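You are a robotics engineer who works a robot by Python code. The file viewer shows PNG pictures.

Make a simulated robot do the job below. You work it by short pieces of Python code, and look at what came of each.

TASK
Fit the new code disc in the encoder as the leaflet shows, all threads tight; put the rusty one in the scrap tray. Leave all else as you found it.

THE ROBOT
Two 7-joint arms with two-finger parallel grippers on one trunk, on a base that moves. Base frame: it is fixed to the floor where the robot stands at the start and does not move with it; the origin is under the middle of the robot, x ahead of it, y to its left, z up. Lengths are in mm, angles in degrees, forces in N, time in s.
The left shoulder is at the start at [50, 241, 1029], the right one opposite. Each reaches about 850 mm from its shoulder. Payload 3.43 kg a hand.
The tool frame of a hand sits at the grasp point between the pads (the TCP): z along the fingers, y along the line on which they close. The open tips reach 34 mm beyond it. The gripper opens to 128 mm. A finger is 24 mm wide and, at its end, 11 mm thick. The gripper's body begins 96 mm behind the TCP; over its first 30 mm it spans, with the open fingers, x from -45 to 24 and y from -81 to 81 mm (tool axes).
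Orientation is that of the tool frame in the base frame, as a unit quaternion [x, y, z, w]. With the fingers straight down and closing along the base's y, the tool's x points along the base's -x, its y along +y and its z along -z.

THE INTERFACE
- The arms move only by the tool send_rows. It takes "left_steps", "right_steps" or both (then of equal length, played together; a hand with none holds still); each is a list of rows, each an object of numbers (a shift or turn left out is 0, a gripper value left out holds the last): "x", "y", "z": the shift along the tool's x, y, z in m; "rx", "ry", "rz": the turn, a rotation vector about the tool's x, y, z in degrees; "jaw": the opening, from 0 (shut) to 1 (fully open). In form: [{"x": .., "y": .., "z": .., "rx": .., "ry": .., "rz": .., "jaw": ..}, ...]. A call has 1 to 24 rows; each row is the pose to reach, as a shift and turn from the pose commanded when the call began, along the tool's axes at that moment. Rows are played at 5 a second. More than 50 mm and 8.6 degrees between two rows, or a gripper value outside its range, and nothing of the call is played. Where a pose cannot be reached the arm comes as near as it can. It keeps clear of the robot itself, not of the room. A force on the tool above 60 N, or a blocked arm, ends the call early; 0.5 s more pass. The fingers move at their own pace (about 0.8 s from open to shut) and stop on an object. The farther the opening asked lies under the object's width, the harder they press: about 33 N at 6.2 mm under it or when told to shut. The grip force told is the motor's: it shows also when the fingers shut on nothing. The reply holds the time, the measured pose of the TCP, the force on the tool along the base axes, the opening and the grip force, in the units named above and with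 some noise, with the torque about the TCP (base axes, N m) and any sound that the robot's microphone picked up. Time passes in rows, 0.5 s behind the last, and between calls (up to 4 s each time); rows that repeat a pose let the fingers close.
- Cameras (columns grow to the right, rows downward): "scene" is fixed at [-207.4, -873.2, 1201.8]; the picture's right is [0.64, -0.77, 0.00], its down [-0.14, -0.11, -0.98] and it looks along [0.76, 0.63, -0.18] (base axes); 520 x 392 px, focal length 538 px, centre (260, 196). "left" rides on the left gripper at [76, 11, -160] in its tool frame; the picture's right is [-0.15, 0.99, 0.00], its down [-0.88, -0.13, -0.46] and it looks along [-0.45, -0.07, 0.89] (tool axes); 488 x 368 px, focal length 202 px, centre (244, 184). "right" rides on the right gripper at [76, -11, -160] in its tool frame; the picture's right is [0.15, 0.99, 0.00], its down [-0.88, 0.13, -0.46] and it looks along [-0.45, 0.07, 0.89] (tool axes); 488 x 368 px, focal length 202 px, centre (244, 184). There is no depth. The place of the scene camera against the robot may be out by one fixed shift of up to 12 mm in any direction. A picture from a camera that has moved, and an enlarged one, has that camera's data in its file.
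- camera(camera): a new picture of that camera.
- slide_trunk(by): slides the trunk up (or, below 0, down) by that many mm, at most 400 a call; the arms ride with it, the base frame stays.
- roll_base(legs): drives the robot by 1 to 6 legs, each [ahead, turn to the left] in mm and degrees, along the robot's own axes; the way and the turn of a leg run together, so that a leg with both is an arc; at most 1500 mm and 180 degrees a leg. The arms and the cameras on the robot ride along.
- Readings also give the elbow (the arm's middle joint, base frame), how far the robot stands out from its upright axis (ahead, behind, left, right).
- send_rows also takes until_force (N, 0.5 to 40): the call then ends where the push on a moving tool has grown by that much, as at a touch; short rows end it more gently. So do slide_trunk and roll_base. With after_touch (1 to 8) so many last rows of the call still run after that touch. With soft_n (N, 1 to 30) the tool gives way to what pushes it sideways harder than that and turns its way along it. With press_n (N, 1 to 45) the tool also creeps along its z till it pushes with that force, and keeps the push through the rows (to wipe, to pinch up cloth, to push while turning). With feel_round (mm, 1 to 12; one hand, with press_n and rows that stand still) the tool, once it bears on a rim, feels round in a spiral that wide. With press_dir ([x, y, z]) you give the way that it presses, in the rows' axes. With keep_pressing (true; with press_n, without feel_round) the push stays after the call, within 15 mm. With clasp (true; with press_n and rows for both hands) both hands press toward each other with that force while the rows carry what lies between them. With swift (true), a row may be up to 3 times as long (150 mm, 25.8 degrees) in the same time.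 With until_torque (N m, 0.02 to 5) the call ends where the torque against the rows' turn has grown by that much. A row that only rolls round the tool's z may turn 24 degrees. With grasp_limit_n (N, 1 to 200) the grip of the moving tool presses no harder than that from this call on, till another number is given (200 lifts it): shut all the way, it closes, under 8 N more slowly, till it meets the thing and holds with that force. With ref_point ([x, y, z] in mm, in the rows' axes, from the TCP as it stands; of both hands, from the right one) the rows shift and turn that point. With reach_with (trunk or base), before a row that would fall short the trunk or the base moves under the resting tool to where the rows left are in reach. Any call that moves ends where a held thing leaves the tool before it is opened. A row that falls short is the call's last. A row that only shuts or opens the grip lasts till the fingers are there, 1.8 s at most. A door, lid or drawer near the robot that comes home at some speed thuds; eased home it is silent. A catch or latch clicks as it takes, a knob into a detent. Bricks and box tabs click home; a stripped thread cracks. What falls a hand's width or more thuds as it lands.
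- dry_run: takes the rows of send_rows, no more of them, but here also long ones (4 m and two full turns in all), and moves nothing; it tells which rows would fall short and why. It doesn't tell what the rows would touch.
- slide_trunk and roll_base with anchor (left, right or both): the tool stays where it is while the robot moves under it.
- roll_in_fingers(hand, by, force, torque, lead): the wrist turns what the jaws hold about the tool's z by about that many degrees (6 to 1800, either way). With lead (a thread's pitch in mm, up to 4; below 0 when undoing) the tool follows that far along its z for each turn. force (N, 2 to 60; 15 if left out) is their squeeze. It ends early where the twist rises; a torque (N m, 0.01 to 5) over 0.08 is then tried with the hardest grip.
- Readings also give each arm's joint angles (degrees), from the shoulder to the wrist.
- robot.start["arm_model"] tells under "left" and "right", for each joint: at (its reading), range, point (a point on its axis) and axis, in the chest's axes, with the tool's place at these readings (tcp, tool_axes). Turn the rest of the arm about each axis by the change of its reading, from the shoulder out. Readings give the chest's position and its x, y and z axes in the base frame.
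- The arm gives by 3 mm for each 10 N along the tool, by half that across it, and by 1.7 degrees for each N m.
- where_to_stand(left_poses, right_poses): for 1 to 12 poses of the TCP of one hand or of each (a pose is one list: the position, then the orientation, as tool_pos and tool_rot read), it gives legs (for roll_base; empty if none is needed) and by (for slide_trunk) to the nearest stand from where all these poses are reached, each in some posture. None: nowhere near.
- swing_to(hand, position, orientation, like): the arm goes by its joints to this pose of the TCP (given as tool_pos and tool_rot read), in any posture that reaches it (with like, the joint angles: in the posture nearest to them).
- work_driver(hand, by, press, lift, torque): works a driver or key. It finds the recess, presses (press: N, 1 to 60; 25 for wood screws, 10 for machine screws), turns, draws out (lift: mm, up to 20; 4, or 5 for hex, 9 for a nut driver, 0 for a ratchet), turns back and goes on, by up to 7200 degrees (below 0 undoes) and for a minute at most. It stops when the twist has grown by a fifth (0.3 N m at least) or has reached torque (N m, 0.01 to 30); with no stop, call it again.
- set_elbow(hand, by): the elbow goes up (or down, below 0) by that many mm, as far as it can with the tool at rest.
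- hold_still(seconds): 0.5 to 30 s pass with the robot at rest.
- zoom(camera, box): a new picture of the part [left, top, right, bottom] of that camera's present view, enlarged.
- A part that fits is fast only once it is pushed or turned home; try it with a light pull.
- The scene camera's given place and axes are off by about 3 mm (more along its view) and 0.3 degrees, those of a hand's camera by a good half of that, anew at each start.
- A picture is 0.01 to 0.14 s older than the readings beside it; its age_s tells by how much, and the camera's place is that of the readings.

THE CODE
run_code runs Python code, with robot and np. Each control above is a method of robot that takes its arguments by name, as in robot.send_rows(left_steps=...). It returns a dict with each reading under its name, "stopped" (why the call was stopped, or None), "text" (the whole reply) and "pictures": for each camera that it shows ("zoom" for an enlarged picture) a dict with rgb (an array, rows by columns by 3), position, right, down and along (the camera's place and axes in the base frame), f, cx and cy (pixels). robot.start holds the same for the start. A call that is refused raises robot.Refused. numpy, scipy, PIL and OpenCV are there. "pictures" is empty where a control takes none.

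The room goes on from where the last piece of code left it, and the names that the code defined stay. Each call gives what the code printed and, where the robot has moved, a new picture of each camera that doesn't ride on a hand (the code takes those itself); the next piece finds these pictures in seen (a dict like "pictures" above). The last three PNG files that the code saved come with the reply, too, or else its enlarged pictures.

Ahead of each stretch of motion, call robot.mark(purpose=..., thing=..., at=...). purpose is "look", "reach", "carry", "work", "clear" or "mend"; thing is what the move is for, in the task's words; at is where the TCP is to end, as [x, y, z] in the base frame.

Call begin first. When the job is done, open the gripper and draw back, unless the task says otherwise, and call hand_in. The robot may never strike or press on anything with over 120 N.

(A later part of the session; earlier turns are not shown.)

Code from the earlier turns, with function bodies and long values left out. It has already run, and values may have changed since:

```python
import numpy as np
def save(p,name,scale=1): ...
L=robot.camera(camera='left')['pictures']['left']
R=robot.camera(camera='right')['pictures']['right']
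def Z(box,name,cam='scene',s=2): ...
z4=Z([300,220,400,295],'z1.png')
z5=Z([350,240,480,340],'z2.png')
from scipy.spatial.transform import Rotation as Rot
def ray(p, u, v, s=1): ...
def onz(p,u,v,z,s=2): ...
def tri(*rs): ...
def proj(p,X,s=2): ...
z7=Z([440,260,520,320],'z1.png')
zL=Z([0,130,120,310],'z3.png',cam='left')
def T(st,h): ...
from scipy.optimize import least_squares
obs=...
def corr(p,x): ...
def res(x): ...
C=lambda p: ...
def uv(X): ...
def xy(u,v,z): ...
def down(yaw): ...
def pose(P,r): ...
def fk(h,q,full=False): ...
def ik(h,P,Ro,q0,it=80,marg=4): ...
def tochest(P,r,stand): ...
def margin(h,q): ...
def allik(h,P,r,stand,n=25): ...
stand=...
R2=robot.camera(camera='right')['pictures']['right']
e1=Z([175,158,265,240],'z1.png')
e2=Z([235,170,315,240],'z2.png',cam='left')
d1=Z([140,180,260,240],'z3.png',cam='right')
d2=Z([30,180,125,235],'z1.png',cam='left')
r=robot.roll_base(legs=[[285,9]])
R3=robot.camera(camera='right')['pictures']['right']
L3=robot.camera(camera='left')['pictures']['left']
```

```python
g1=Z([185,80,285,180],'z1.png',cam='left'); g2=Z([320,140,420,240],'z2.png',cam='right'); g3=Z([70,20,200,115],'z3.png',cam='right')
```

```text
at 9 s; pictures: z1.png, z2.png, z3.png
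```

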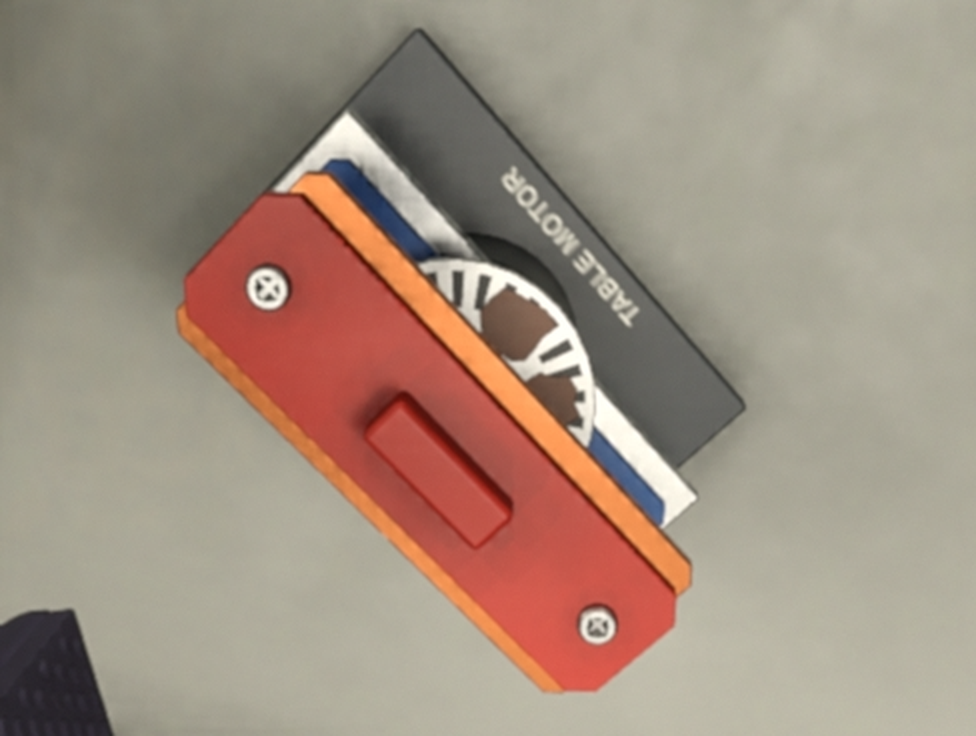

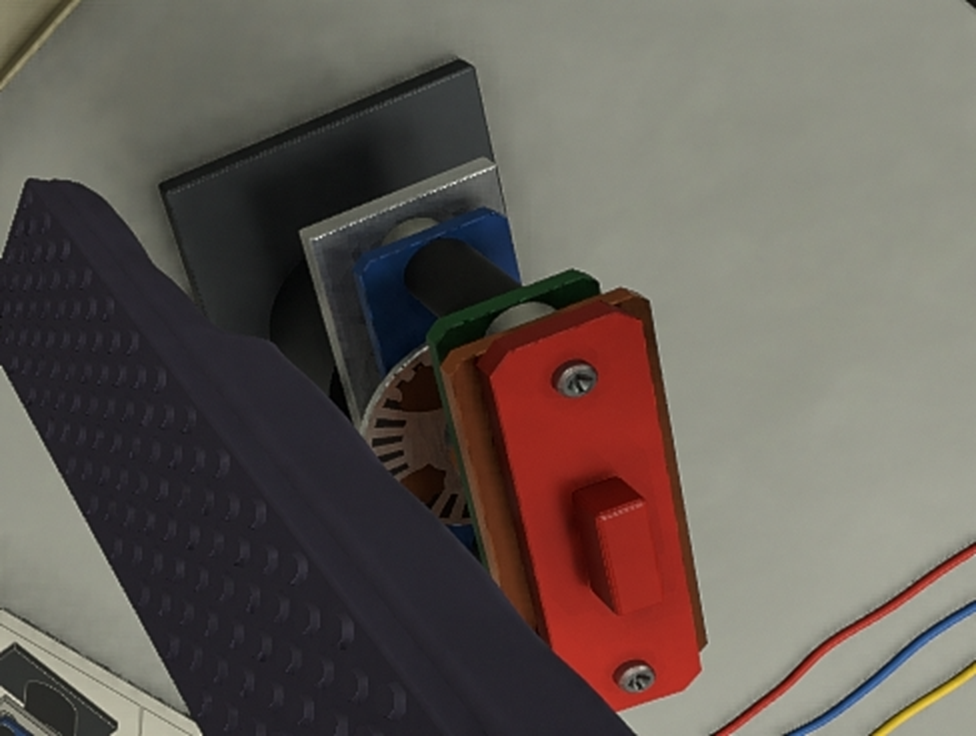

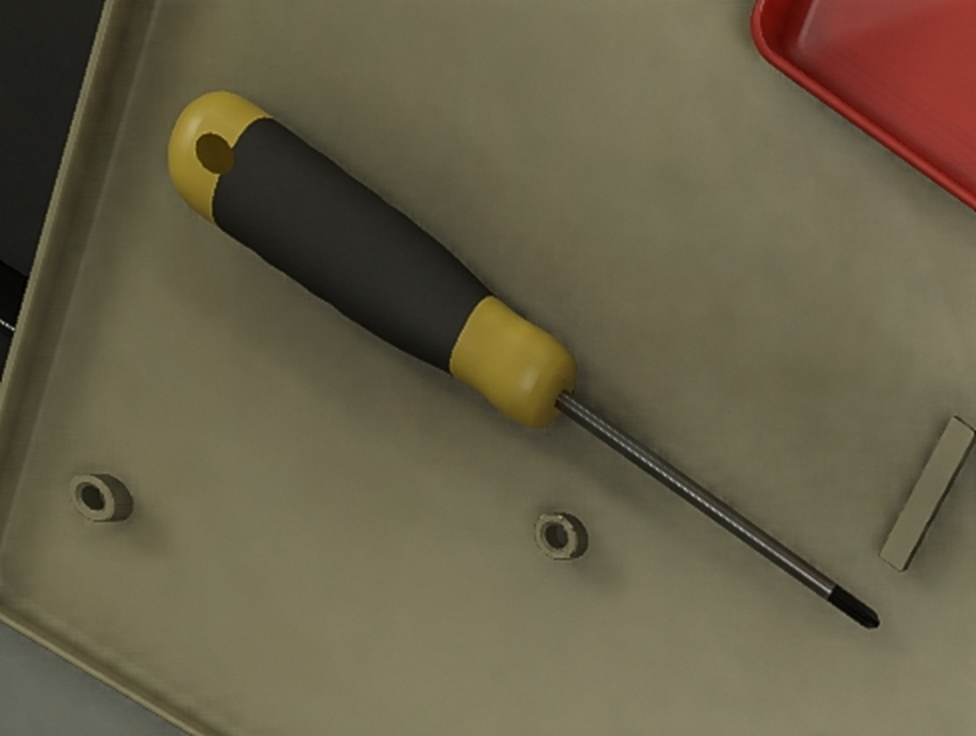

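```python
print('near',tri(ray(g1,267,288,2),ray(g2,580,382,2),ray(C(e1),504,121,2),ray(e2,407,650,2)),tri(ray(g1,267,288,2),ray(g2,580,382,2)))
print('far',tri(ray(g1,597,626,2),ray(g2,639,680,2)))
print('base',tri(ray(g1,419,33,2),ray(g2,473,68,2)),tri(ray(g1,419,33,2),ray(e2,426,112,2)))
print('tip',tri(ray(g3,877,624,2),ray(d1,566,438,2)),tri(ray(g3,877,624,2),ray(d2,893,366,2)),tri(ray(g3,877,624,2),ray(C(z5),190,241,2)))
print('neck',tri(ray(g3,562,399,2),ray(d1,302,343,2)),tri(ray(g3,562,399,2),ray(d2,512,320,2)))
print('hole',tri(ray(g3,215,153,2),ray(d2,121,296,2)),tri(ray(g3,215,153,2),ray(C(z5),821,380,2)))
print('sock1',tri(ray(g3,556,536,2),ray(d2,588,420,2),ray(d1,305,418,2)))
print('sock2',tri(ray(g3,93,498,2),ray(d2,228,549,2),ray(C(z7),845,430,2)))
for n,(u,v) in dict(butt=(180,112),b1=(272,119),b2=(214,222),m1=(405,212),m2=(345,316),n1=(492,296),n2=(449,371),f1=(560,340),f2=(512,416),front=(565,400)).items(): print(n,onz(g3,u,v,878))
```

```text
near (array([ 707.3,   24.9, 1018.6]), [0.9981444315994661, 2.1724063240975133, 0.9619208035759104, 0.7068801711472684]) (array([ 707.3,   24.6, 1020.9]), [1.2376050288648726, 1.2376050288647689])
far (array([ 792.7,  103.5, 1020.1]), [1.2573466656943555, 1.257346665694184])
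base (array([655.7,  50.5, 873.3]), [1.1513846867714528, 1.1513846867716178]) (array([654.7,  50. , 864.3]), [0.006690735394632253, 0.006690735394670542])
tip (array([ 678.1, -414. ,  870. ]), [0.5377790807663486, 0.5377790807665432]) (array([ 677.1, -414.4,  868.9]), [1.3060725769560397, 1.3060725769560746]) (array([ 677.7, -413. ,  869.1]), [0.8014249687933772, 0.8014249687932791])
neck (array([ 643.4, -509.5,  877.4]), [1.3066683444628076, 1.3066683444629756]) (array([ 642. , -509.3,  876.7]), [1.4192045211487094, 1.4192045211487079])
hole (array([ 609.4, -591.1,  896.4]), [1.1493208151078642, 1.1493208151077523]) (array([ 610.2, -590.5,  895.5]), [0.34811138020286675, 0.34811138020291316])
sock1 (array([ 680.5, -510.6,  872.1]), [1.1450760902727983, 1.0727491802292195, 1.0395540671263468])
sock2 (array([ 708.7, -642. ,  872.8]), [1.2656539388125818, 1.333511687092586, 1.0369856612417483])
butt [ 604.  -610.2  878. ]
b1 [ 598.6 -586.7  878. ]
b2 [ 627.2 -602.2  878. ]
m1 [ 609.8 -552.2  878. ]
m2 [ 639.8 -567.7  878. ]
n1 [ 623.  -528.4  878. ]
n2 [ 645.2 -539.2  878. ]
f1 [ 628.4 -509.5  878. ]
f2 [ 651.6 -521.4  878. ]
front [ 643.1 -507.   878. ]
at 9 s; pictures: none, as the robot has not moved
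```

```python
from scipy.interpolate import PchipInterpolator, CubicSpline
last=r
def meas(h,r=None):
    r=r or last; return np.array(r[h+'_tool_pos'],float), Rot.from_quat(r[h+'_tool_rot'])
cmd={h:meas(h) for h in ('left','right')}
jawc={'left':128.,'right':128.}
def plan(h,wps,n=None,vmax=44,wmax=7.8,ease=True,start=None):
    """wps: list of (P,Rot) ; returns list of (P,Rot) rows along a smooth path"""
    P0,R0=start or cmd[h]
    Ps=[np.array(P0,float)]+[np.array(w[0],float) for w in wps]; Rs=[R0]+[w[1] for w in wps]
    d=[max(np.linalg.norm(Ps[i+1]-Ps[i])/vmax,np.degrees((Rs[i].inv()*Rs[i+1]).magnitude())/wmax,1e-3) for i in range(len(wps))]
    s=np.r_[0,np.cumsum(d)]
    fP=PchipInterpolator(s,np.array(Ps)) if len(wps)>1 else (lambda t:Ps[0]+(Ps[1]-Ps[0])*t/s[-1])
    from scipy.spatial.transform import Slerp
    fR=Slerp(s,Rot.concatenate(Rs))
    def gen(n):
        t=np.arange(1,n+1)/n
        if ease:
            a=min(0.5,2.0/n); v=1/(1-a)
            t=np.where(t<a,v*t*t/(2*a),np.where(t>1-a,1-v*(1-t)**2/(2*a),v*(t-a/2)))
        t=np.clip(t*s[-1],0,s[-1])
        return [(np.array(fP(x)),fR(x)) for x in t]
    def ok(rows):
        pp=[(P0,R0)]+rows
        return all(np.linalg.norm(b[0]-a[0])<=max(vmax*1.1,0) and np.linalg.norm(b[0]-a[0])<49 and np.degrees((a[1].inv()*b[1]).magnitude())<8.45 for a,b in zip(pp,pp[1:]))
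    k=n or max(1,int(np.ceil(s[-1])))
    while not ok(gen(k)): k+=1
    return gen(k)
def torows(h,poses,jaws=None):
    P0,R0=cmd[h]; rows=[]
    for i,(P,Rr) in enumerate(poses):
        d=R0.inv().apply(np.array(P)-P0)/1000; rv=(R0.inv()*Rr).as_rotvec(degrees=True)
        row=dict(x=float(d[0]),y=float(d[1]),z=float(d[2]),rx=float(rv[0]),ry=float(rv[1]),rz=float(rv[2]))
        j=jaws[i] if isinstance(jaws,(list,tuple,np.ndarray)) else jaws
        if j is not None: row['jaw']=float(np.clip(j/128,0,1))
        rows.append(row)
    return rows
def brief(r,hs=('left','right')):
    for h in hs:
        P,Rr=meas(h,r); zz=Rr.apply([0,0,1]); xx=Rr.apply([-1,0,0])
        print(h,P,'z',np.round(zz,3).tolist(),'yaw %.1f'%np.degrees(np.arctan2(xx[1],xx[0])),'F',r[h+'_contact_force'],'T',r[h+'_torque'],'gap',r[h+'_finger_gap'],r[h+'_grasp_force'],'q',np.round(r[h+'_joint angles']).astype(int).tolist(),'cmd err',P-cmd[h][0])
    ex=[l for l in r['text'].split('\n') if not l.startswith(('left_','right_','time_s','trunk travel','robot x','stands out','chest'))]
    print('t',r['time_s'],'chest',r['chest position'],'stopped:',r['stopped'],ex)
def send(left=None,right=None,jl=None,jr=None,quiet=False,**kw):
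    global last
    a={}; 
    if left is not None: a['left_steps']=torows('left',left,jl)
    if right is not None: a['right_steps']=torows('right',right,jr)
    r=robot.send_rows(**a,**kw); last=r
    for h,ps in (('left',left),('right',right)):
        if ps is None: continue
        cmd[h]=meas(h) if (r['stopped'] or any(k in kw for k in ('press_n','soft_n'))) else (np.array(ps[-1][0],float),ps[-1][1])
    if not quiet: brief(r,[h for h,ps in (('left',left),('right',right)) if ps is not None])
    return r
def dry(left=None,right=None):
    a={}
    if left is not None: a['left_steps']=torows('left',left)
    if right is not None: a['right_steps']=torows('right',right)
    print(robot.dry_run(**a)['text'])
DH=69.5; Dd=np.array([np.cos(np.radians(DH)),np.sin(np.radians(DH)),0]); BUTT=np.array([604.7,-609.4,881.])
G=BUTT+92*Dd; G[2]=900; Rg=down(DH-180)
p1=plan('right',[(G+[0,0,75],Rg)]); print(len(p1),G)
dry(right=p1+[(G,Rg)])
```

```text
17 [ 636.9 -523.2  900. ]
every row is in reach
at 9 s; pictures: scene
```

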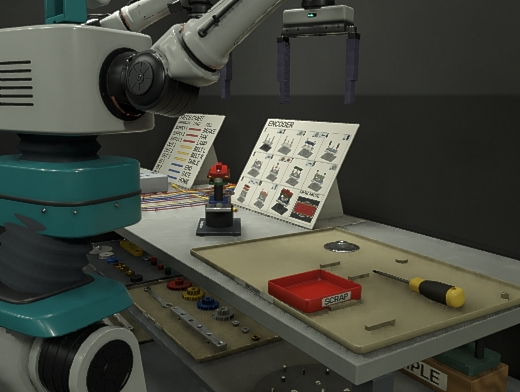

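```python
robot.mark(purpose='reach',thing='screwdriver',at=[float(a) for a in G])
r=send(right=p1,jr=list(np.linspace(128,48,len(p1))))
R4=robot.camera(camera='right')['pictures']['right']; save(R4,'R.png',2)
h1=Z([340,215,490,330],'z1.png')
```

```text
right [ 637.2 -524.4  974.2] z [0.002, -0.003, -1.0] yaw -110.5 F [0.6, 0.3, 0.1] T [-0.01, -0.01, 0.0] gap 48.2 0.0 q [27, 112, -47, 99, -72, 69, -69] cmd err [ 0.3 -1.2 -0.8]
t 13.0 chest [259.6, 18.5, 1211.7] stopped: None ["right joints allow a turn about the tool's z of: [290.0, -100.0]", 'stops so far: 1']
at 13 s; pictures: scene, R.png, z1.png
```

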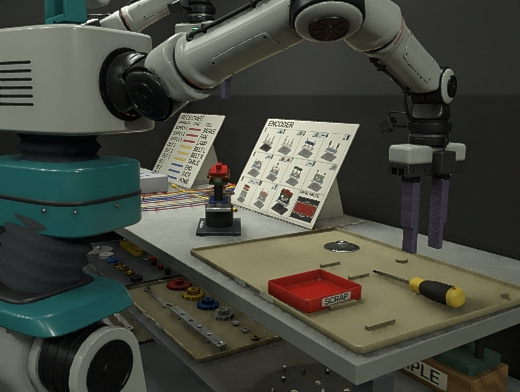

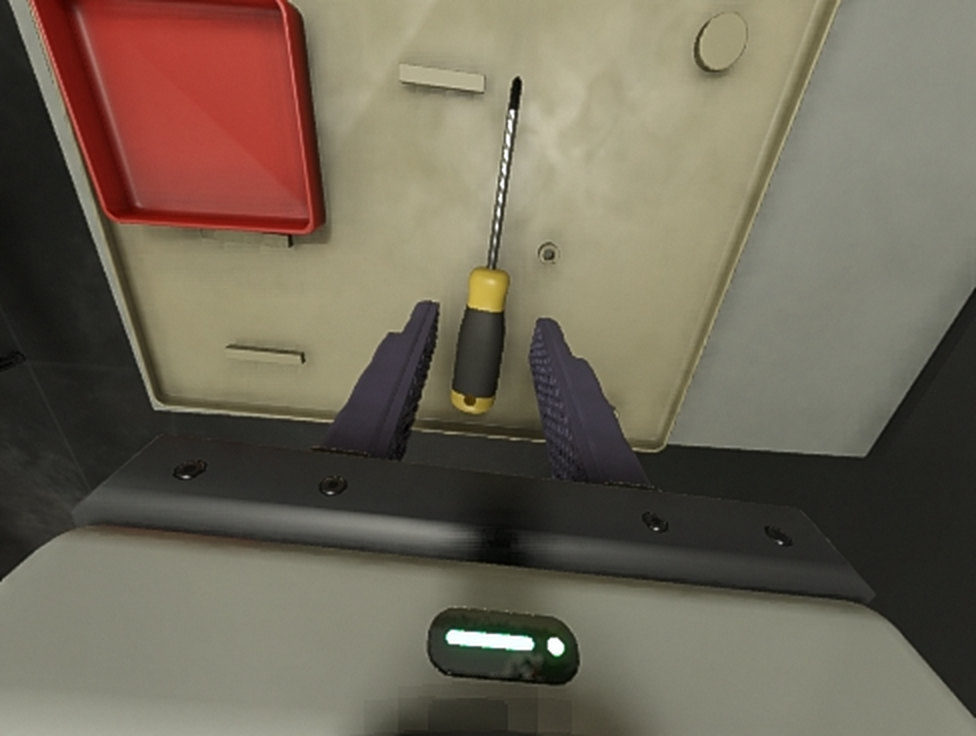

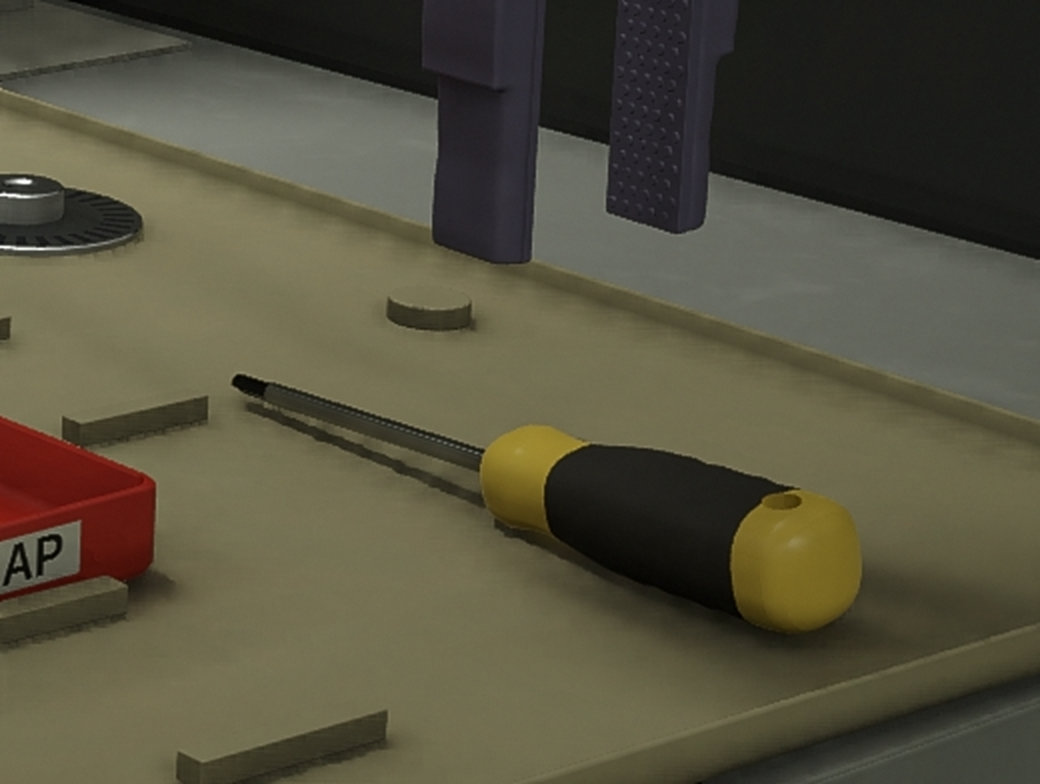

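```python
h2=Z([200,120,300,215],'z1.png',cam='right'); h3=Z([190,0,390,90],'z2.png',cam='right')
print(proj(h2,[680.5,-510.6,872.1]),proj(h3,[677.7,-413.7,869.3]),proj(h2,[609.8,-590.8,896]))
P,Rr=meas('right')
for y in (24.1,-24.1):
    print([proj(h2,P+Rr.apply([x,y,34])) for x in (12,-12)])
```

```text
[686.   63.4] [342.3 191.1] [375.5 620.3]
[array([646.7, 284.7]), array([610.9, 448.6])]
[array([280. , 232.3]), array([262.3, 401.4])]
at 13 s; pictures: z1.png, z2.png
```

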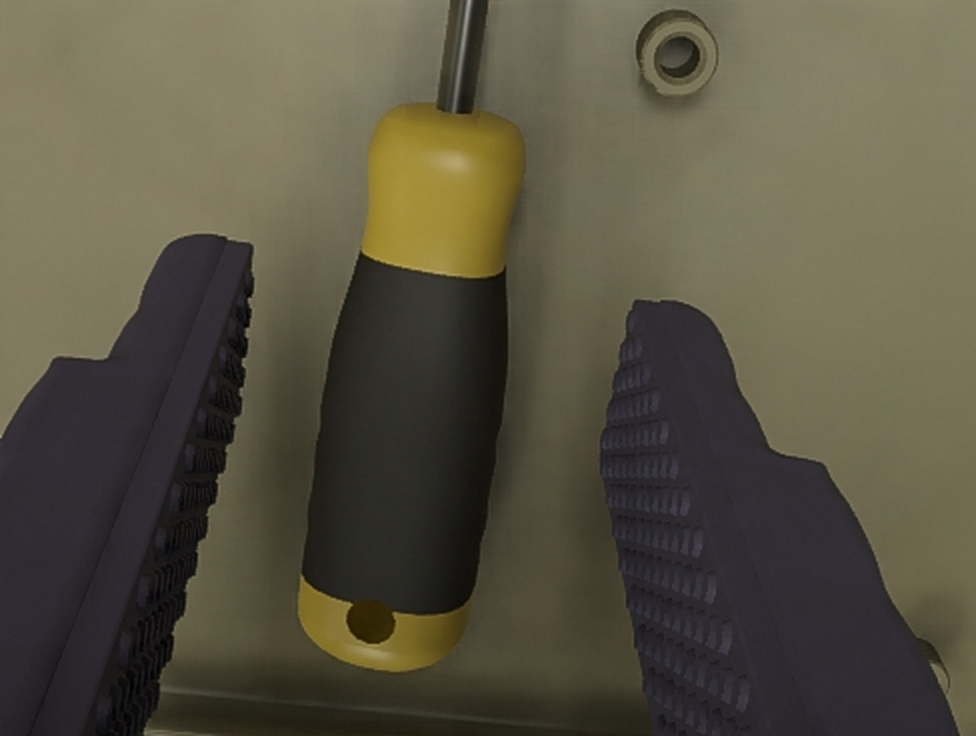

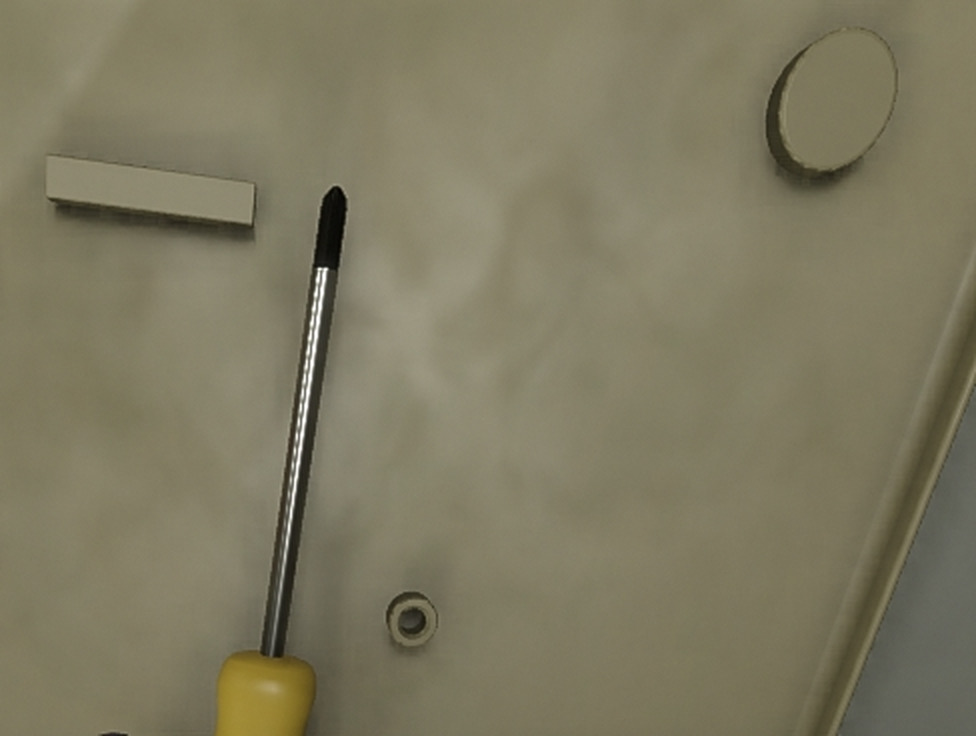

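```python
CAL={'scene':np.zeros(6),'left':np.zeros(6),'right':np.zeros(6)}
def cc(p,cam,x=None):
    x=CAL[cam] if x is None else x
    B=np.array([p['right'],p['down'],p['along']],float).T
    u_,s_,vt=np.linalg.svd(B); B=u_@vt
    q=dict(p); q['position']=np.array(p['position'])+B@x[:3]
    B2=B@Rot.from_rotvec(np.radians(x[3:])).as_matrix()
    q['right'],q['down'],q['along']=B2.T
    return q
OBS=[] # (name,cam,pic,u,v,sigma_mm)
def ob(n,cam,p,u,v,s=0.5): OBS.append((n,cam,{k:p[k] for k in p if k!='rgb'},u,v,s))
KN=[] # known points (cam,pic,u,v,X,sigma)
for p,uv_,X in obs: KN.append(('scene',p,*uv_,X,1.0))
KN.append(('right',h2,443.5,272,P+Rr.apply([11.5,0,34]),0.3))
Pq,Rq=P,Rr
for n,cam,p,u,v in [
 ('tip','right',g3,877,624),('tip','right',d1,566,438),('tip','left',d2,893,366),('tip','scene',z5,190,241),('tip','right',h3,337,186),('tip','left',zL,288,505),
 ('hole','right',g3,215,153),('hole','left',d2,121,296),('hole','scene',z5,821,380),('hole','right',h2,371,622),
 ('sock1','right',g3,556,536),('sock1','left',d2,588,420),('sock1','right',d1,305,418),('sock1','right',h2,678,57),
 ('sock2','right',g3,93,498),('sock2','left',d2,228,549),('sock2','scene',z7,845,430),
 ('boss','right',h3,838,98),('boss','scene',z5,415,146),
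 ('rib2a','right',h3,47,177),('rib2a','right',d1,619,307),('rib2a','scene',z4,512,592),('rib2a','left',d2,849,182),('rib2a','right',g3,965,425),
 ('rib2b','right',h3,253,203),('rib2b','right',d1,571,403),('rib2b','scene',z4,706,549),('rib2b','right',g3,890,563),('rib2b','left',d2,868,317),
 ('near','left',g1,267,288),('near','right',g2,580,382),('near','scene',e1,504,121),('near','left',e2,407,650),
 ('far','left',g1,597,626),('far','right',g2,639,680),
 ('b1','left',g1,419,34),('b1','right',g2,473,68),('b1','left',e2,426,112),('b1','scene',e1,290,712),
 ('b2','right',g2,164,192),('b2','left',e2,174,381),('b2','scene',e1,723,712),
 ('b3','left',g1,745,407),('b3','left',e2,834,426),('b3','scene',e1,329,574),
 ('p1','left',g1,348,113),('p1','right',g2,495,165),('p1','left',e2,397,300),('p1','scene',e1,388,483),
 ('p2','right',g2,311,240),('p2','left',e2,246,450),('p2','scene',e1,624,482)]: ob(n,cam,p,u,v,0.7)
PT={}
def bundle(verbose=True):
    names=sorted({o[0] for o in OBS})
    x0=np.r_[CAL['scene'],CAL['left'],CAL['right'],np.concatenate([tri(*[ray(cc(o[2],o[1]),o[3],o[4],2) for o in OBS if o[0]==n])[0] for n in names])]
    def res(x):
        cal={'scene':x[:6],'left':x[6:12],'right':x[12:18]}; r=[]
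        for n,cam,p,u,v,s in OBS:
            i=18+3*names.index(n); o,d=ray(cc(p,cam,cal[cam]),u,v,2); r+=list(np.cross(d,x[i:i+3]-o)/s)
        for cam,p,u,v,X,s in KN:
            o,d=ray(cc(p,cam,cal[cam]),u,v,2); r+=list(np.cross(d,X-o)/s)
        r+=list(x[:3]/8)+list(x[3:6]/0.3)
        for k in (6,12): r+=list(x[k:k+3]/2)+list(x[k+3:k+6]/0.2)
        return np.array(r)
    s=least_squares(res,x0,loss='soft_l1'); x=s.x
    CAL.update(scene=x[:6],left=x[6:12],right=x[12:18])
    for i,n in enumerate(names): PT[n]=x[18+3*i:21+3*i]
    if verbose:
        print({k:np.round(v,2).tolist() for k,v in CAL.items()}); rr=res(x)
        for n in names: print(n,PT[n],[ (o[1][0],round(float(np.linalg.norm(rr[3*i:3*i+3])*o[5]),1)) for i,o in enumerate(OBS) if o[0]==n])
        print('known',[round(float(np.linalg.norm(rr[3*(len(OBS)+i):3*(len(OBS)+i)+3])*k[5]),1) for i,k in enumerate(KN)])
bundle()
```

```text
{'scene': [5.13, 6.32, -5.86, -0.29, -0.39, -0.16], 'left': [0.31, 0.16, -0.03, -0.04, 0.17, -0.04], 'right': [2.33, -1.05, 1.19, 0.03, -0.07, -0.24]}
b1 [654.8  51.9 869.8] [('l', 0.6), ('r', 0.3), ('l', 1.8), ('s', 0.5)]
b2 [729.  -28.  868.7] [('r', 0.7), ('l', 0.5), ('s', 0.3)]
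b3 [770.9 160.3 869.5] [('l', 0.2), ('l', 0.3), ('s', 0.2)]
boss [ 785.2 -419.3  868.6] [('r', 0.0), ('s', 0.0)]
far [ 792.3  105.3 1017.8] [('l', 0.4), ('r', 0.4)]
hole [ 610.7 -590.5  895. ] [('r', 0.5), ('l', 0.2), ('s', 0.0), ('r', 0.5)]
near [ 707.1   25.9 1018.2] [('l', 0.3), ('r', 0.5), ('s', 0.6), ('l', 0.7)]
p1 [674.3  35.9 928.3] [('l', 0.1), ('r', 0.2), ('l', 0.2), ('s', 0.2)]
p2 [714.4  -7.  928. ] [('r', 0.4), ('l', 0.4), ('s', 0.7)]
rib2a [ 616.2 -397.6  869.6] [('r', 0.3), ('r', 0.2), ('s', 0.1), ('l', 0.3), ('r', 0.7)]
rib2b [ 659.4 -411.7  869.8] [('r', 0.1), ('r', 0.8), ('s', 0.3), ('r', 0.4), ('l', 0.0)]
sock1 [ 681.1 -509.   871. ] [('r', 0.3), ('l', 0.2), ('r', 0.5), ('r', 0.1)]
sock2 [ 710.3 -641.6  871.5] [('r', 0.1), ('l', 0.2), ('s', 0.2)]
tip [ 677.7 -412.6  868.4] [('r', 0.2), ('r', 0.3), ('l', 0.5), ('s', 0.3), ('r', 0.5), ('l', 1.3)]
known [0.7, 1.3, 1.0, 0.3, 1.0, 0.9, 0.8]
at 13 s; pictures: none, as the robot has not moved
```

```python
q=cc(h2,'right')
pts=[(onz(q,*a,z),onz(q,*b,z)) for a,b,z in (((370,155),(524,176),875),((362,252),(505,270),876),((322,405),(502,428),877),((302,580),(474,600),879))]
for a,b in pts: print((a+b)/2,np.linalg.norm(a-b), 'lat',np.cross(Dd,(a+b)/2-PT['tip'])[2],'s',((a+b)/2-PT['tip'])@Dd)
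G=PT['tip']-117*Dd; G[2]=900
lat=np.mean([np.cross(Dd,(a+b)/2-PT['tip'])[2] for a,b in pts[:2]]); G+=lat*np.cross([0,0,1],Dd); print(G,lat)
Gc=G-np.array([0.3,-1.0,-0.5])
p=plan('right',[(Gc,Rg)],vmax=25)
r=send(right=p+[p[-1]],jr=[48]*len(p)+[0],grasp_limit_n=200)
```

```text
[ 640.4 -517.7  875. ] 26.058043831477434 lat -1.9045234264606918 s -111.58765074524825
[ 634.7 -533.3  876. ] 24.77071637377077 lat -2.077130027498015 s -128.11416730213074
[ 625.  -560.7  877. ] 32.61672236036844 lat -2.534260763898317 s -157.20223099681266
[ 613.1 -593.9  879. ] 32.69461107191774 lat -3.0205608894488094 s -192.51552014154544
[ 638.5 -522.8  900. ] -1.9908267269793534
right [ 638.3 -524.1  901. ] z [0.001, -0.002, -1.0] yaw -110.5 F [0.0, -0.1, -0.2] T [0.0, -0.01, 0.0] gap 26.6 33.1 q [23, 106, -52, 97, -78, 61, -67] cmd err [ 0.1 -2.3  0.5]
t 15.5 chest [259.6, 18.5, 1211.7] stopped: None ["right joints allow a turn about the tool's z of: [300.0, -100.0]", 'stops so far: 1']
at 16 s; pictures: scene
```

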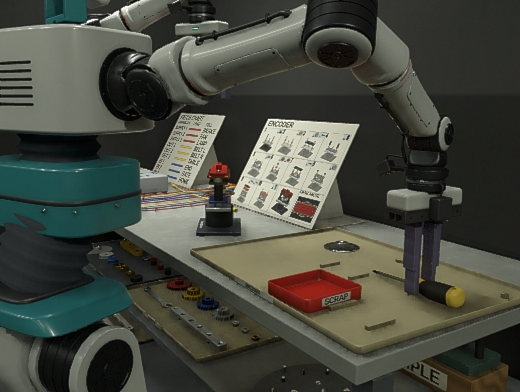

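```python
rs=[robot.camera(camera='right') for i in range(5)]
for x in rs: print(x['time_s'],x['right_tool_pos'],x['right_tool_rot'],x['pictures']['right']['position'],np.round(x['pictures']['right']['along'],4).tolist(), x['right_contact_force'])
save(rs[-1]['pictures']['right'],'R.png',2)
DRV_PICK=meas('right')
stand=[259.6,18.5,8.37,1211.7-1028.2]
def track(h,poses,q):
    out=[]
    for P,Rr in poses:
        p,ro=tochest(P,Rr,stand); q,ep,er=ik(h,p,ro,q,marg=1); out.append((q,ep,er))
    return out
def frame(x=None,y=None,z=None):
    if x is None: x=np.cross(y,z)
    if y is None: y=np.cross(z,x)
    if z is None: z=np.cross(x,y)
    return Rot.from_matrix(np.array([x,y,z]).T)
def handover(H,psi,phi):
    Rr=down(psi+180)*Rot.from_euler('y',-phi,degrees=True)
    d=Rr.apply([1,0,0]); zr=Rr.apply([0,0,1])
    return Rr,d,zr
for H,psi,phi in (([660,-60,1200],-70,45),([660,-60,1200],-50,45),([660,-60,1200],-50,60),([680,-60,1200],-30,45),([640,-60,1160],-60,55)):
    Rr,d,zr=handover(H,psi,phi)
    mid=down((-110.5+psi-180)/2)
    pr=plan('right',[(cmd['right'][0]+[0,0,90],down(-120)),((np.array(H)+[638,-523,1050])/2,mid),(H,Rr)])
    o=track('right',pr,last['right_joint angles'])
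    Rl=frame(y=zr*np.sign(zr[1]),z=d); PLh=np.array(H)+zr*24-d*50
    pl=plan('left',[(PLh-d*90,Rl),(PLh,Rl)]); ol=track('left',pl,last['left_joint angles'])
    print(H,psi,phi,d,zr,len(pr),np.round(o[-1][0]),round(max(a[1] for a in o),1),'| L',len(pl),np.round(ol[-1][0]),round(max(a[1] for a in ol),1))
```

```text
Traceback (most recent call last):
  File "code25", line 3, in <module>
    for x in rs: print(x['time_s'],x['right_tool_pos'],x['right_tool_rot'],x['pictures']['right']['position'],np.round(x['pictures']['right']['along'],4).tolist(), x['right_contact_force'])
                       ~^^^^^^^^^^
KeyError: 'time_s'
at 16 s; pictures: none, as the robot has not moved
```

```python
print(rs[0].keys(), rs[0]['text'])
for x in rs: print(x['pictures']['right']['position'],np.round(x['pictures']['right']['along'],5).tolist())
save(rs[-1]['pictures']['right'],'R.png',2)
DRV_PICK=meas('right')
stand=[259.6,18.5,8.37,1211.7-1028.2]
def track(h,poses,q):
    out=[]
    for P,Rr in poses:
        p,ro=tochest(P,Rr,stand); q,ep,er=ik(h,p,ro,q,marg=1); out.append((q,ep,er))
    return out
def frame(x=None,y=None,z=None):
    if x is None: x=np.cross(y,z)
    if y is None: y=np.cross(z,x)
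    if z is None: z=np.cross(x,y)
    return Rot.from_matrix(np.array([x,y,z]).T)
def handover(H,psi,phi):
    Rr=down(psi+180)*Rot.from_euler('y',-phi,degrees=True)
    d=Rr.apply([1,0,0]); zr=Rr.apply([0,0,1])
    return Rr,d,zr
for H,psi,phi in (([660,-60,1200],-70,45),([660,-60,1200],-50,45),([660,-60,1200],-50,60),([680,-60,1200],-30,45),([640,-60,1160],-60,55)):
    Rr,d,zr=handover(H,psi,phi)
    mid=down((-110.5+psi-180)/2)
    pr=plan('right',[(cmd['right'][0]+[0,0,90],down(-120)),((np.array(H)+[638,-523,1050])/2,mid),(H,Rr)])
    o=track('right',pr,last['right_joint angles'])
    Rl=frame(y=zr*np.sign(zr[1]),z=d); PLh=np.array(H)+zr*24-d*50
    pl=plan('left',[(PLh-d*90,Rl),(PLh,Rl)]); ol=track('left',pl,last['left_joint angles'])
    print(H,psi,phi,d,zr,len(pr),np.round(o[-1][0]),round(max(a[1] for a in o),1),'| L',len(pl),np.round(ol[-1][0]),round(max(a[1] for a in ol),1))
```

```text
dict_keys(['stopped', 'text', 'taken', 'pictures']) taken
[ 653.9 -447.  1059.8] [-0.0941, -0.4476, -0.8892]
[ 653.9 -447.  1059.8] [-0.0941, -0.4476, -0.8892]
[ 653.9 -447.  1059.8] [-0.0941, -0.4476, -0.8892]
[ 653.9 -447.  1059.8] [-0.0941, -0.4476, -0.8892]
[ 653.9 -447.  1059.8] [-0.0941, -0.4476, -0.8892]
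[660, -60, 1200] -70 45 [ 0.2 -0.7 -0.7] [-0.2  0.7 -0.7] 21 [-19. 145.  19. 105.   8.  67.  85.] 0.0 | L 10 [ 96.  23. -62. 112.  96. -72. 105.] 0.0
[660, -60, 1200] -50 45 [ 0.5 -0.5 -0.7] [-0.5  0.5 -0.7] 21 [-33. 146.  32.  92.   1.  83.  78.] 0.1 | L 11 [106.  21. -69. 120.  84. -73. 138.] 0.0
[660, -60, 1200] -50 60 [ 0.3 -0.4 -0.9] [-0.6  0.7 -0.5] 23 [-38. 145.  27.  90.  13.  87.  69.] 0.1 | L 10 [113.  12. -70. 103. 100. -84. 129.] 0.0
[680, -60, 1200] -30 45 [ 0.6 -0.4 -0.7] [-0.6  0.4 -0.7] 21 [-57. 146.  64.  75. -19. 103.  79.] 0.1 | L 12 [118.  11. -77. 117.  80. -79. 165.] 0.0
[640, -60, 1160] -60 55 [ 0.3 -0.5 -0.8] [-0.4  0.7 -0.6] 21 [-30. 140.  22. 105.   9.  70.  73.] 0.0 | L 9 [103.  18. -68. 115.  93. -78. 123.] 0.0
at 16 s; pictures: R.png
```

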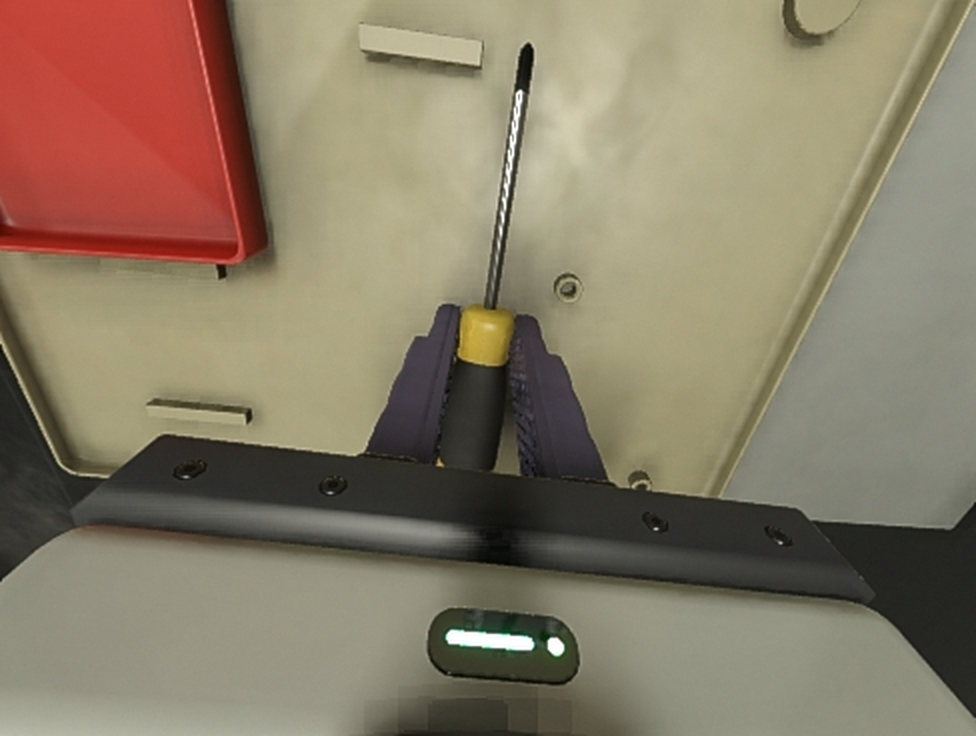

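```python
def sync(*hs):
    for h in hs or ('left','right'): cmd[h]=meas(h)
sync()
H=np.array([660,-80,1170.]); Rh,dh,zh=handover(H,-70,45)
# driver axis in right tool frame (tilted 3.3 deg toward +z at the tip)
ax_r=np.array([np.cos(np.radians(3.3)),0,np.sin(np.radians(3.3))]); c_r=np.array([0,0,901-875.])
dL=Rh.apply(ax_r); yL=np.cross(dL,Rh.apply([0,1,0])); yL*=np.sign(yL[1])
Rl=frame(y=yL,z=dL); PLg=H+Rh.apply(c_r)-dL*50
pr=plan('right',[(cmd['right'][0]+[0,0,70],down(-112)),(np.array([645,-330,1090.]),down(-190)*Rot.from_euler('y',-12,degrees=True)),(H,Rh)])
pl=plan('left',[(PLg-dL*105,Rl)],n=len(pr))
print(len(pr),PLg,dL); dry(left=pl,right=pr)
```

```text
21 [ 642.3  -31.5 1188.9] [ 0.2 -0.6 -0.7]
every row is in reach
at 16 s; pictures: scene
```

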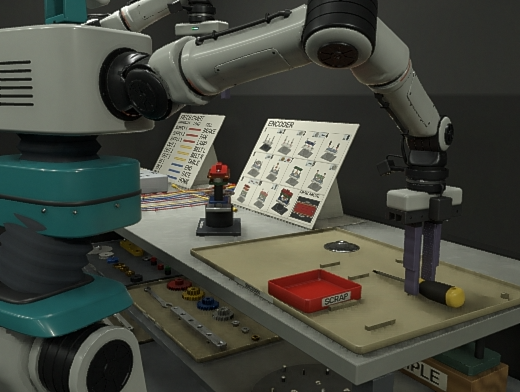

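```python
robot.mark(purpose='carry',thing='screwdriver',at=[float(a) for a in H])
r=send(left=pl,right=pr,jl=list(np.linspace(128,60,len(pl)))); sync()
k1=Z([170,0,370,260],'z1.png',cam='right'); k2=Z([170,90,330,250],'z2.png',cam='left'); k3=Z([200,40,380,176],'z3.png')
```

```text
left [ 619.6   32.9 1267.3] z [0.224, -0.625, -0.747] yaw 19.9 F [-0.6, 0.4, -0.6] T [0.02, -0.01, 0.04] gap 60.2 0.0 q [108, 31, -65, 110, 112, -74, 101] cmd err [ 1.2 -1.3 -0. ]
right [ 660.   -80.5 1170.3] z [-0.243, 0.664, -0.707] yaw 110.0 F [0.4, 0.1, -0.6] T [0.0, 0.01, -0.01] gap 26.6 33.1 q [-24, 135, 25, 107, -5, 65, 92] cmd err [ 0.  -0.5  0.3]
t 20.2 chest [260.3, 18.0, 1210.3] stopped: None ["left joints allow a turn about the tool's z of: [270.0, -110.0]", "right joints allow a turn about the tool's z of: [90.0, -290.0]", 'stops so far: 1']
at 20 s; pictures: scene, z1.png, z2.png, z3.png
```

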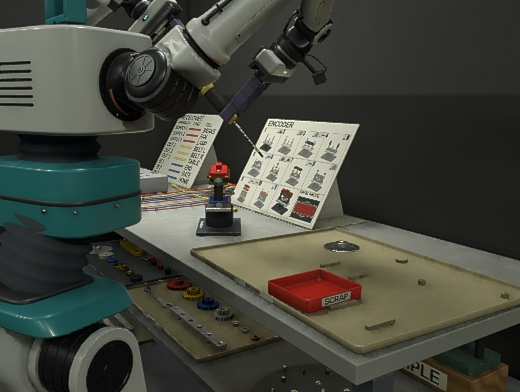

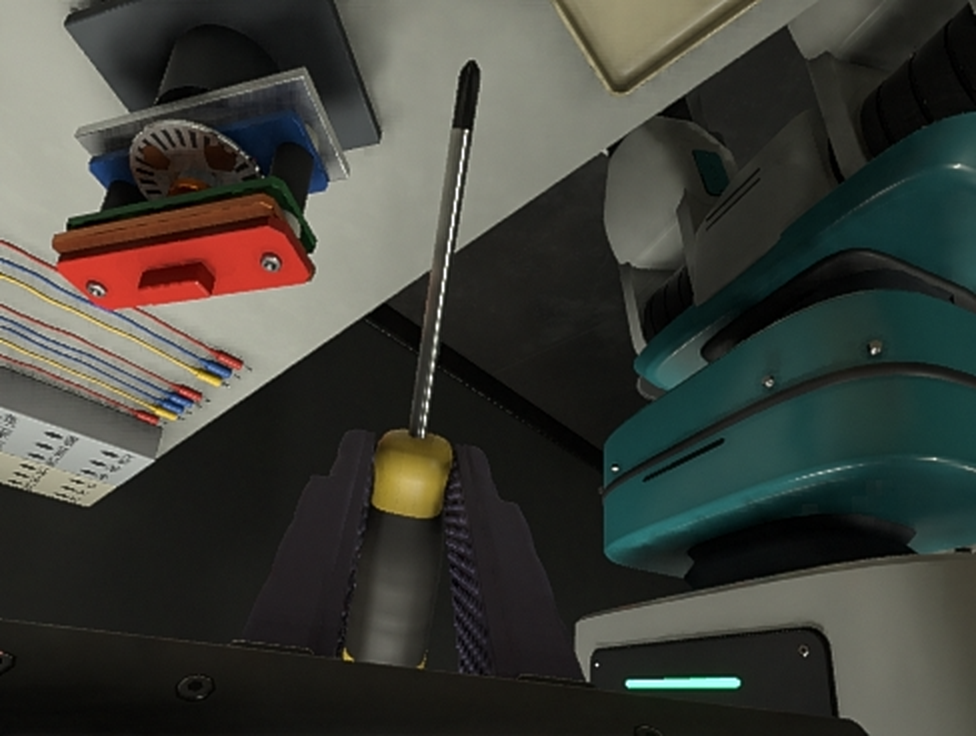

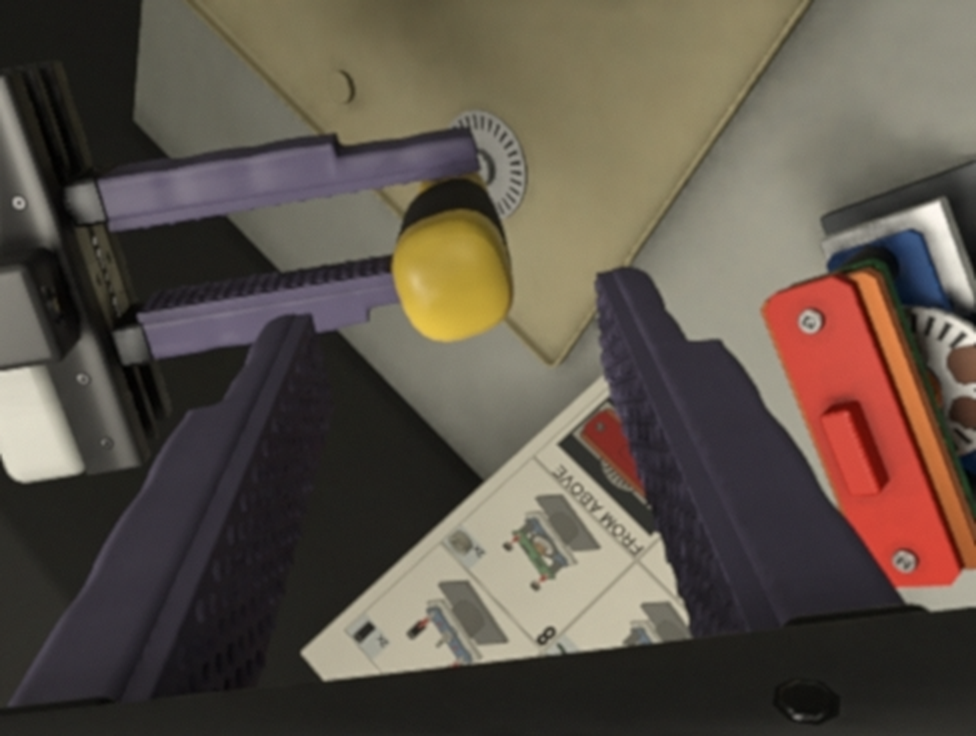

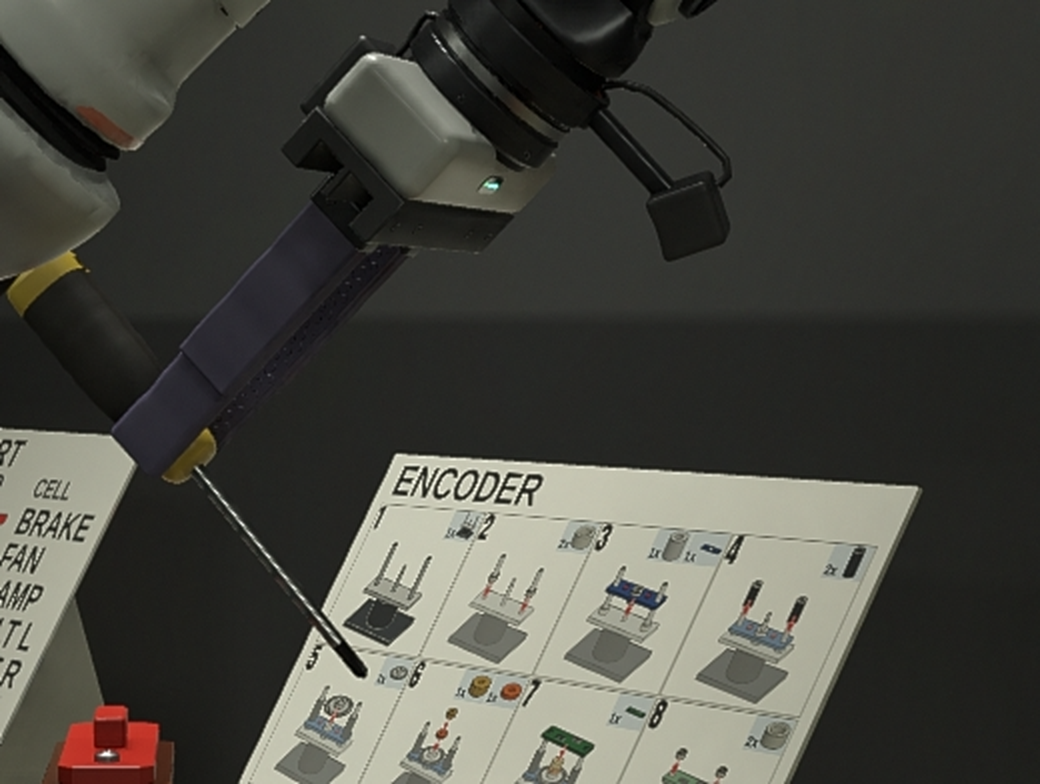

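```python
ob('near','right',k1,271,264,0.7); ob('far','right',k1,96,290,0.7); ob('near','left',k2,809,321,0.5); ob('far','left',k2,904,561,0.5)
P,Rr=meas('left'); KN.append(('left',k2,(311+597)/2,(316+275)/2,P+Rr.apply([11.5,0,34]),0.4))
ob('tipH','right',k1,471,61); ob('tipH','scene',k3,365,677); ob('neckH','right',k1,419,436);ob('neckH','scene',k3,197,468)
bundle()
P,Rr=meas('right')
for n in ('tipH','neckH'): print(n,Rr.inv().apply(PT[n]-P))
dm=PT['tipH']-PT['neckH']; print(np.linalg.norm(dm)); dm/=np.linalg.norm(dm); print(np.round(dm,3).tolist(),np.round(dL,3).tolist())
for s in (95,108): print(proj(cc(k2,'left'),PT['neckH']-dm*s),proj(cc(k3,'scene'),PT['neckH']-dm*s),proj(cc(k2,'left'),PT['neckH']-dL*s))
```

```text
{'scene': [3.53, 7.07, -5.69, -0.23, -0.31, -0.23], 'left': [-1.51, 0.62, 0.2, -0.01, 0.25, -0.06], 'right': [2.66, -1.18, 1.33, 0.01, -0.13, -0.29]}
b1 [654.7  50.8 870.4] [('l', 1.0), ('r', 0.3), ('l', 2.0), ('s', 0.6)]
b2 [728.6 -28.9 869.4] [('r', 0.6), ('l', 0.5), ('s', 0.3)]
b3 [770.8 159.1 870.1] [('l', 0.1), ('l', 0.1), ('s', 0.2)]
boss [ 784.6 -419.5  869.6] [('r', 0.1), ('s', 0.1)]
far [ 792.1  104.6 1017.4] [('l', 1.3), ('r', 0.5), ('r', 0.4), ('l', 0.2)]
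hole [ 610.9 -590.3  895.4] [('r', 0.3), ('l', 0.2), ('s', 0.1), ('r', 0.4)]
near [ 706.8   24.9 1018.3] [('l', 0.8), ('r', 0.6), ('s', 0.2), ('l', 0.8), ('r', 0.2), ('l', 0.5)]
neckH [ 656.4  -74.3 1141. ] [('r', 0.1), ('s', 0.1)]
p1 [674.2  34.8 928.8] [('l', 0.6), ('r', 0.2), ('l', 0.2), ('s', 0.1)]
p2 [714.1  -8.  928.7] [('r', 0.4), ('l', 0.4), ('s', 0.6)]
rib2a [ 616.2 -397.7  870.1] [('r', 0.3), ('r', 0.4), ('s', 0.2), ('l', 0.4), ('r', 0.7)]
rib2b [ 659.4 -411.9  870.4] [('r', 0.1), ('r', 0.6), ('s', 0.3), ('r', 0.3), ('l', 0.1)]
sock1 [ 681.1 -509.1  871.4] [('r', 0.2), ('l', 0.2), ('r', 0.6), ('r', 0.3)]
sock2 [ 710.5 -641.5  872. ] [('r', 0.2), ('l', 0.2), ('s', 0.1)]
tip [ 677.6 -412.7  868.9] [('r', 0.2), ('r', 0.1), ('l', 0.5), ('s', 0.4), ('r', 0.5), ('l', 1.5)]
tipH [ 680.9 -136.4 1064.6] [('r', 0.4), ('s', 0.4)]
known [1.0, 1.5, 0.6, 0.1, 0.8, 1.0, 0.7, 0.5]
tipH [117.   -0.6  32.5]
neckH [15.7  1.2 25.7]
101.52518114222514
[0.241, -0.612, -0.753] [0.228, -0.625, -0.747]
[451.4 276. ] [ 42.4 274.9] [455.9 281.6]
[450.4 290.9] [ 21.4 248.6] [455.8 297.6]
at 20 s; pictures: none, as the robot has not moved
```

```python
dm2=dm*0.7+dL*0.3; dm2/=np.linalg.norm(dm2)
yL=np.cross(dm2,meas('right')[1].apply([0,1,0])); yL/=np.linalg.norm(yL); yL*=np.sign(yL[1]); Rl=frame(y=yL,z=dm2)
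PLg=PT['neckH']-dm*67
robot.mark(purpose='reach',thing='screwdriver',at=[float(a) for a in PLg])
pl=plan('left',[(PLg,Rl)],vmax=30)
r=send(left=pl+[pl[-1]],jl=list(np.linspace(60,48,len(pl)))+[0],grasp_limit_n=200); brief(r,['right'])
k2=Z([170,90,330,250],'z2.png',cam='left'); k3=Z([200,40,380,176],'z3.png')
```

```text
left [ 639.7  -33.1 1191.3] z [0.241, -0.617, -0.75] yaw 20.7 F [0.0, -0.4, 0.7] T [-0.07, -0.05, 0.0] gap 29.0 32.9 q [103, 21, -74, 111, 97, -65, 108] cmd err [-0.5  0.2 -0.2]
t 22.4 chest [260.2, 18.0, 1210.3] stopped: None ["left joints allow a turn about the tool's z of: [280.0, -100.0]", 'stops so far: 1']
right [ 659.9  -80.7 1169.9] z [-0.244, 0.665, -0.706] yaw 109.9 F [1.1, 0.4, -2.3] T [0.02, 0.1, -0.02] gap 26.6 32.8 q [-24, 135, 25, 107, -5, 65, 92] cmd err [-0.1 -0.2 -0.4]
t 22.4 chest [260.2, 18.0, 1210.3] stopped: None ["left joints allow a turn about the tool's z of: [280.0, -100.0]", 'stops so far: 1']
at 22 s; pictures: scene, z2.png, z3.png
```

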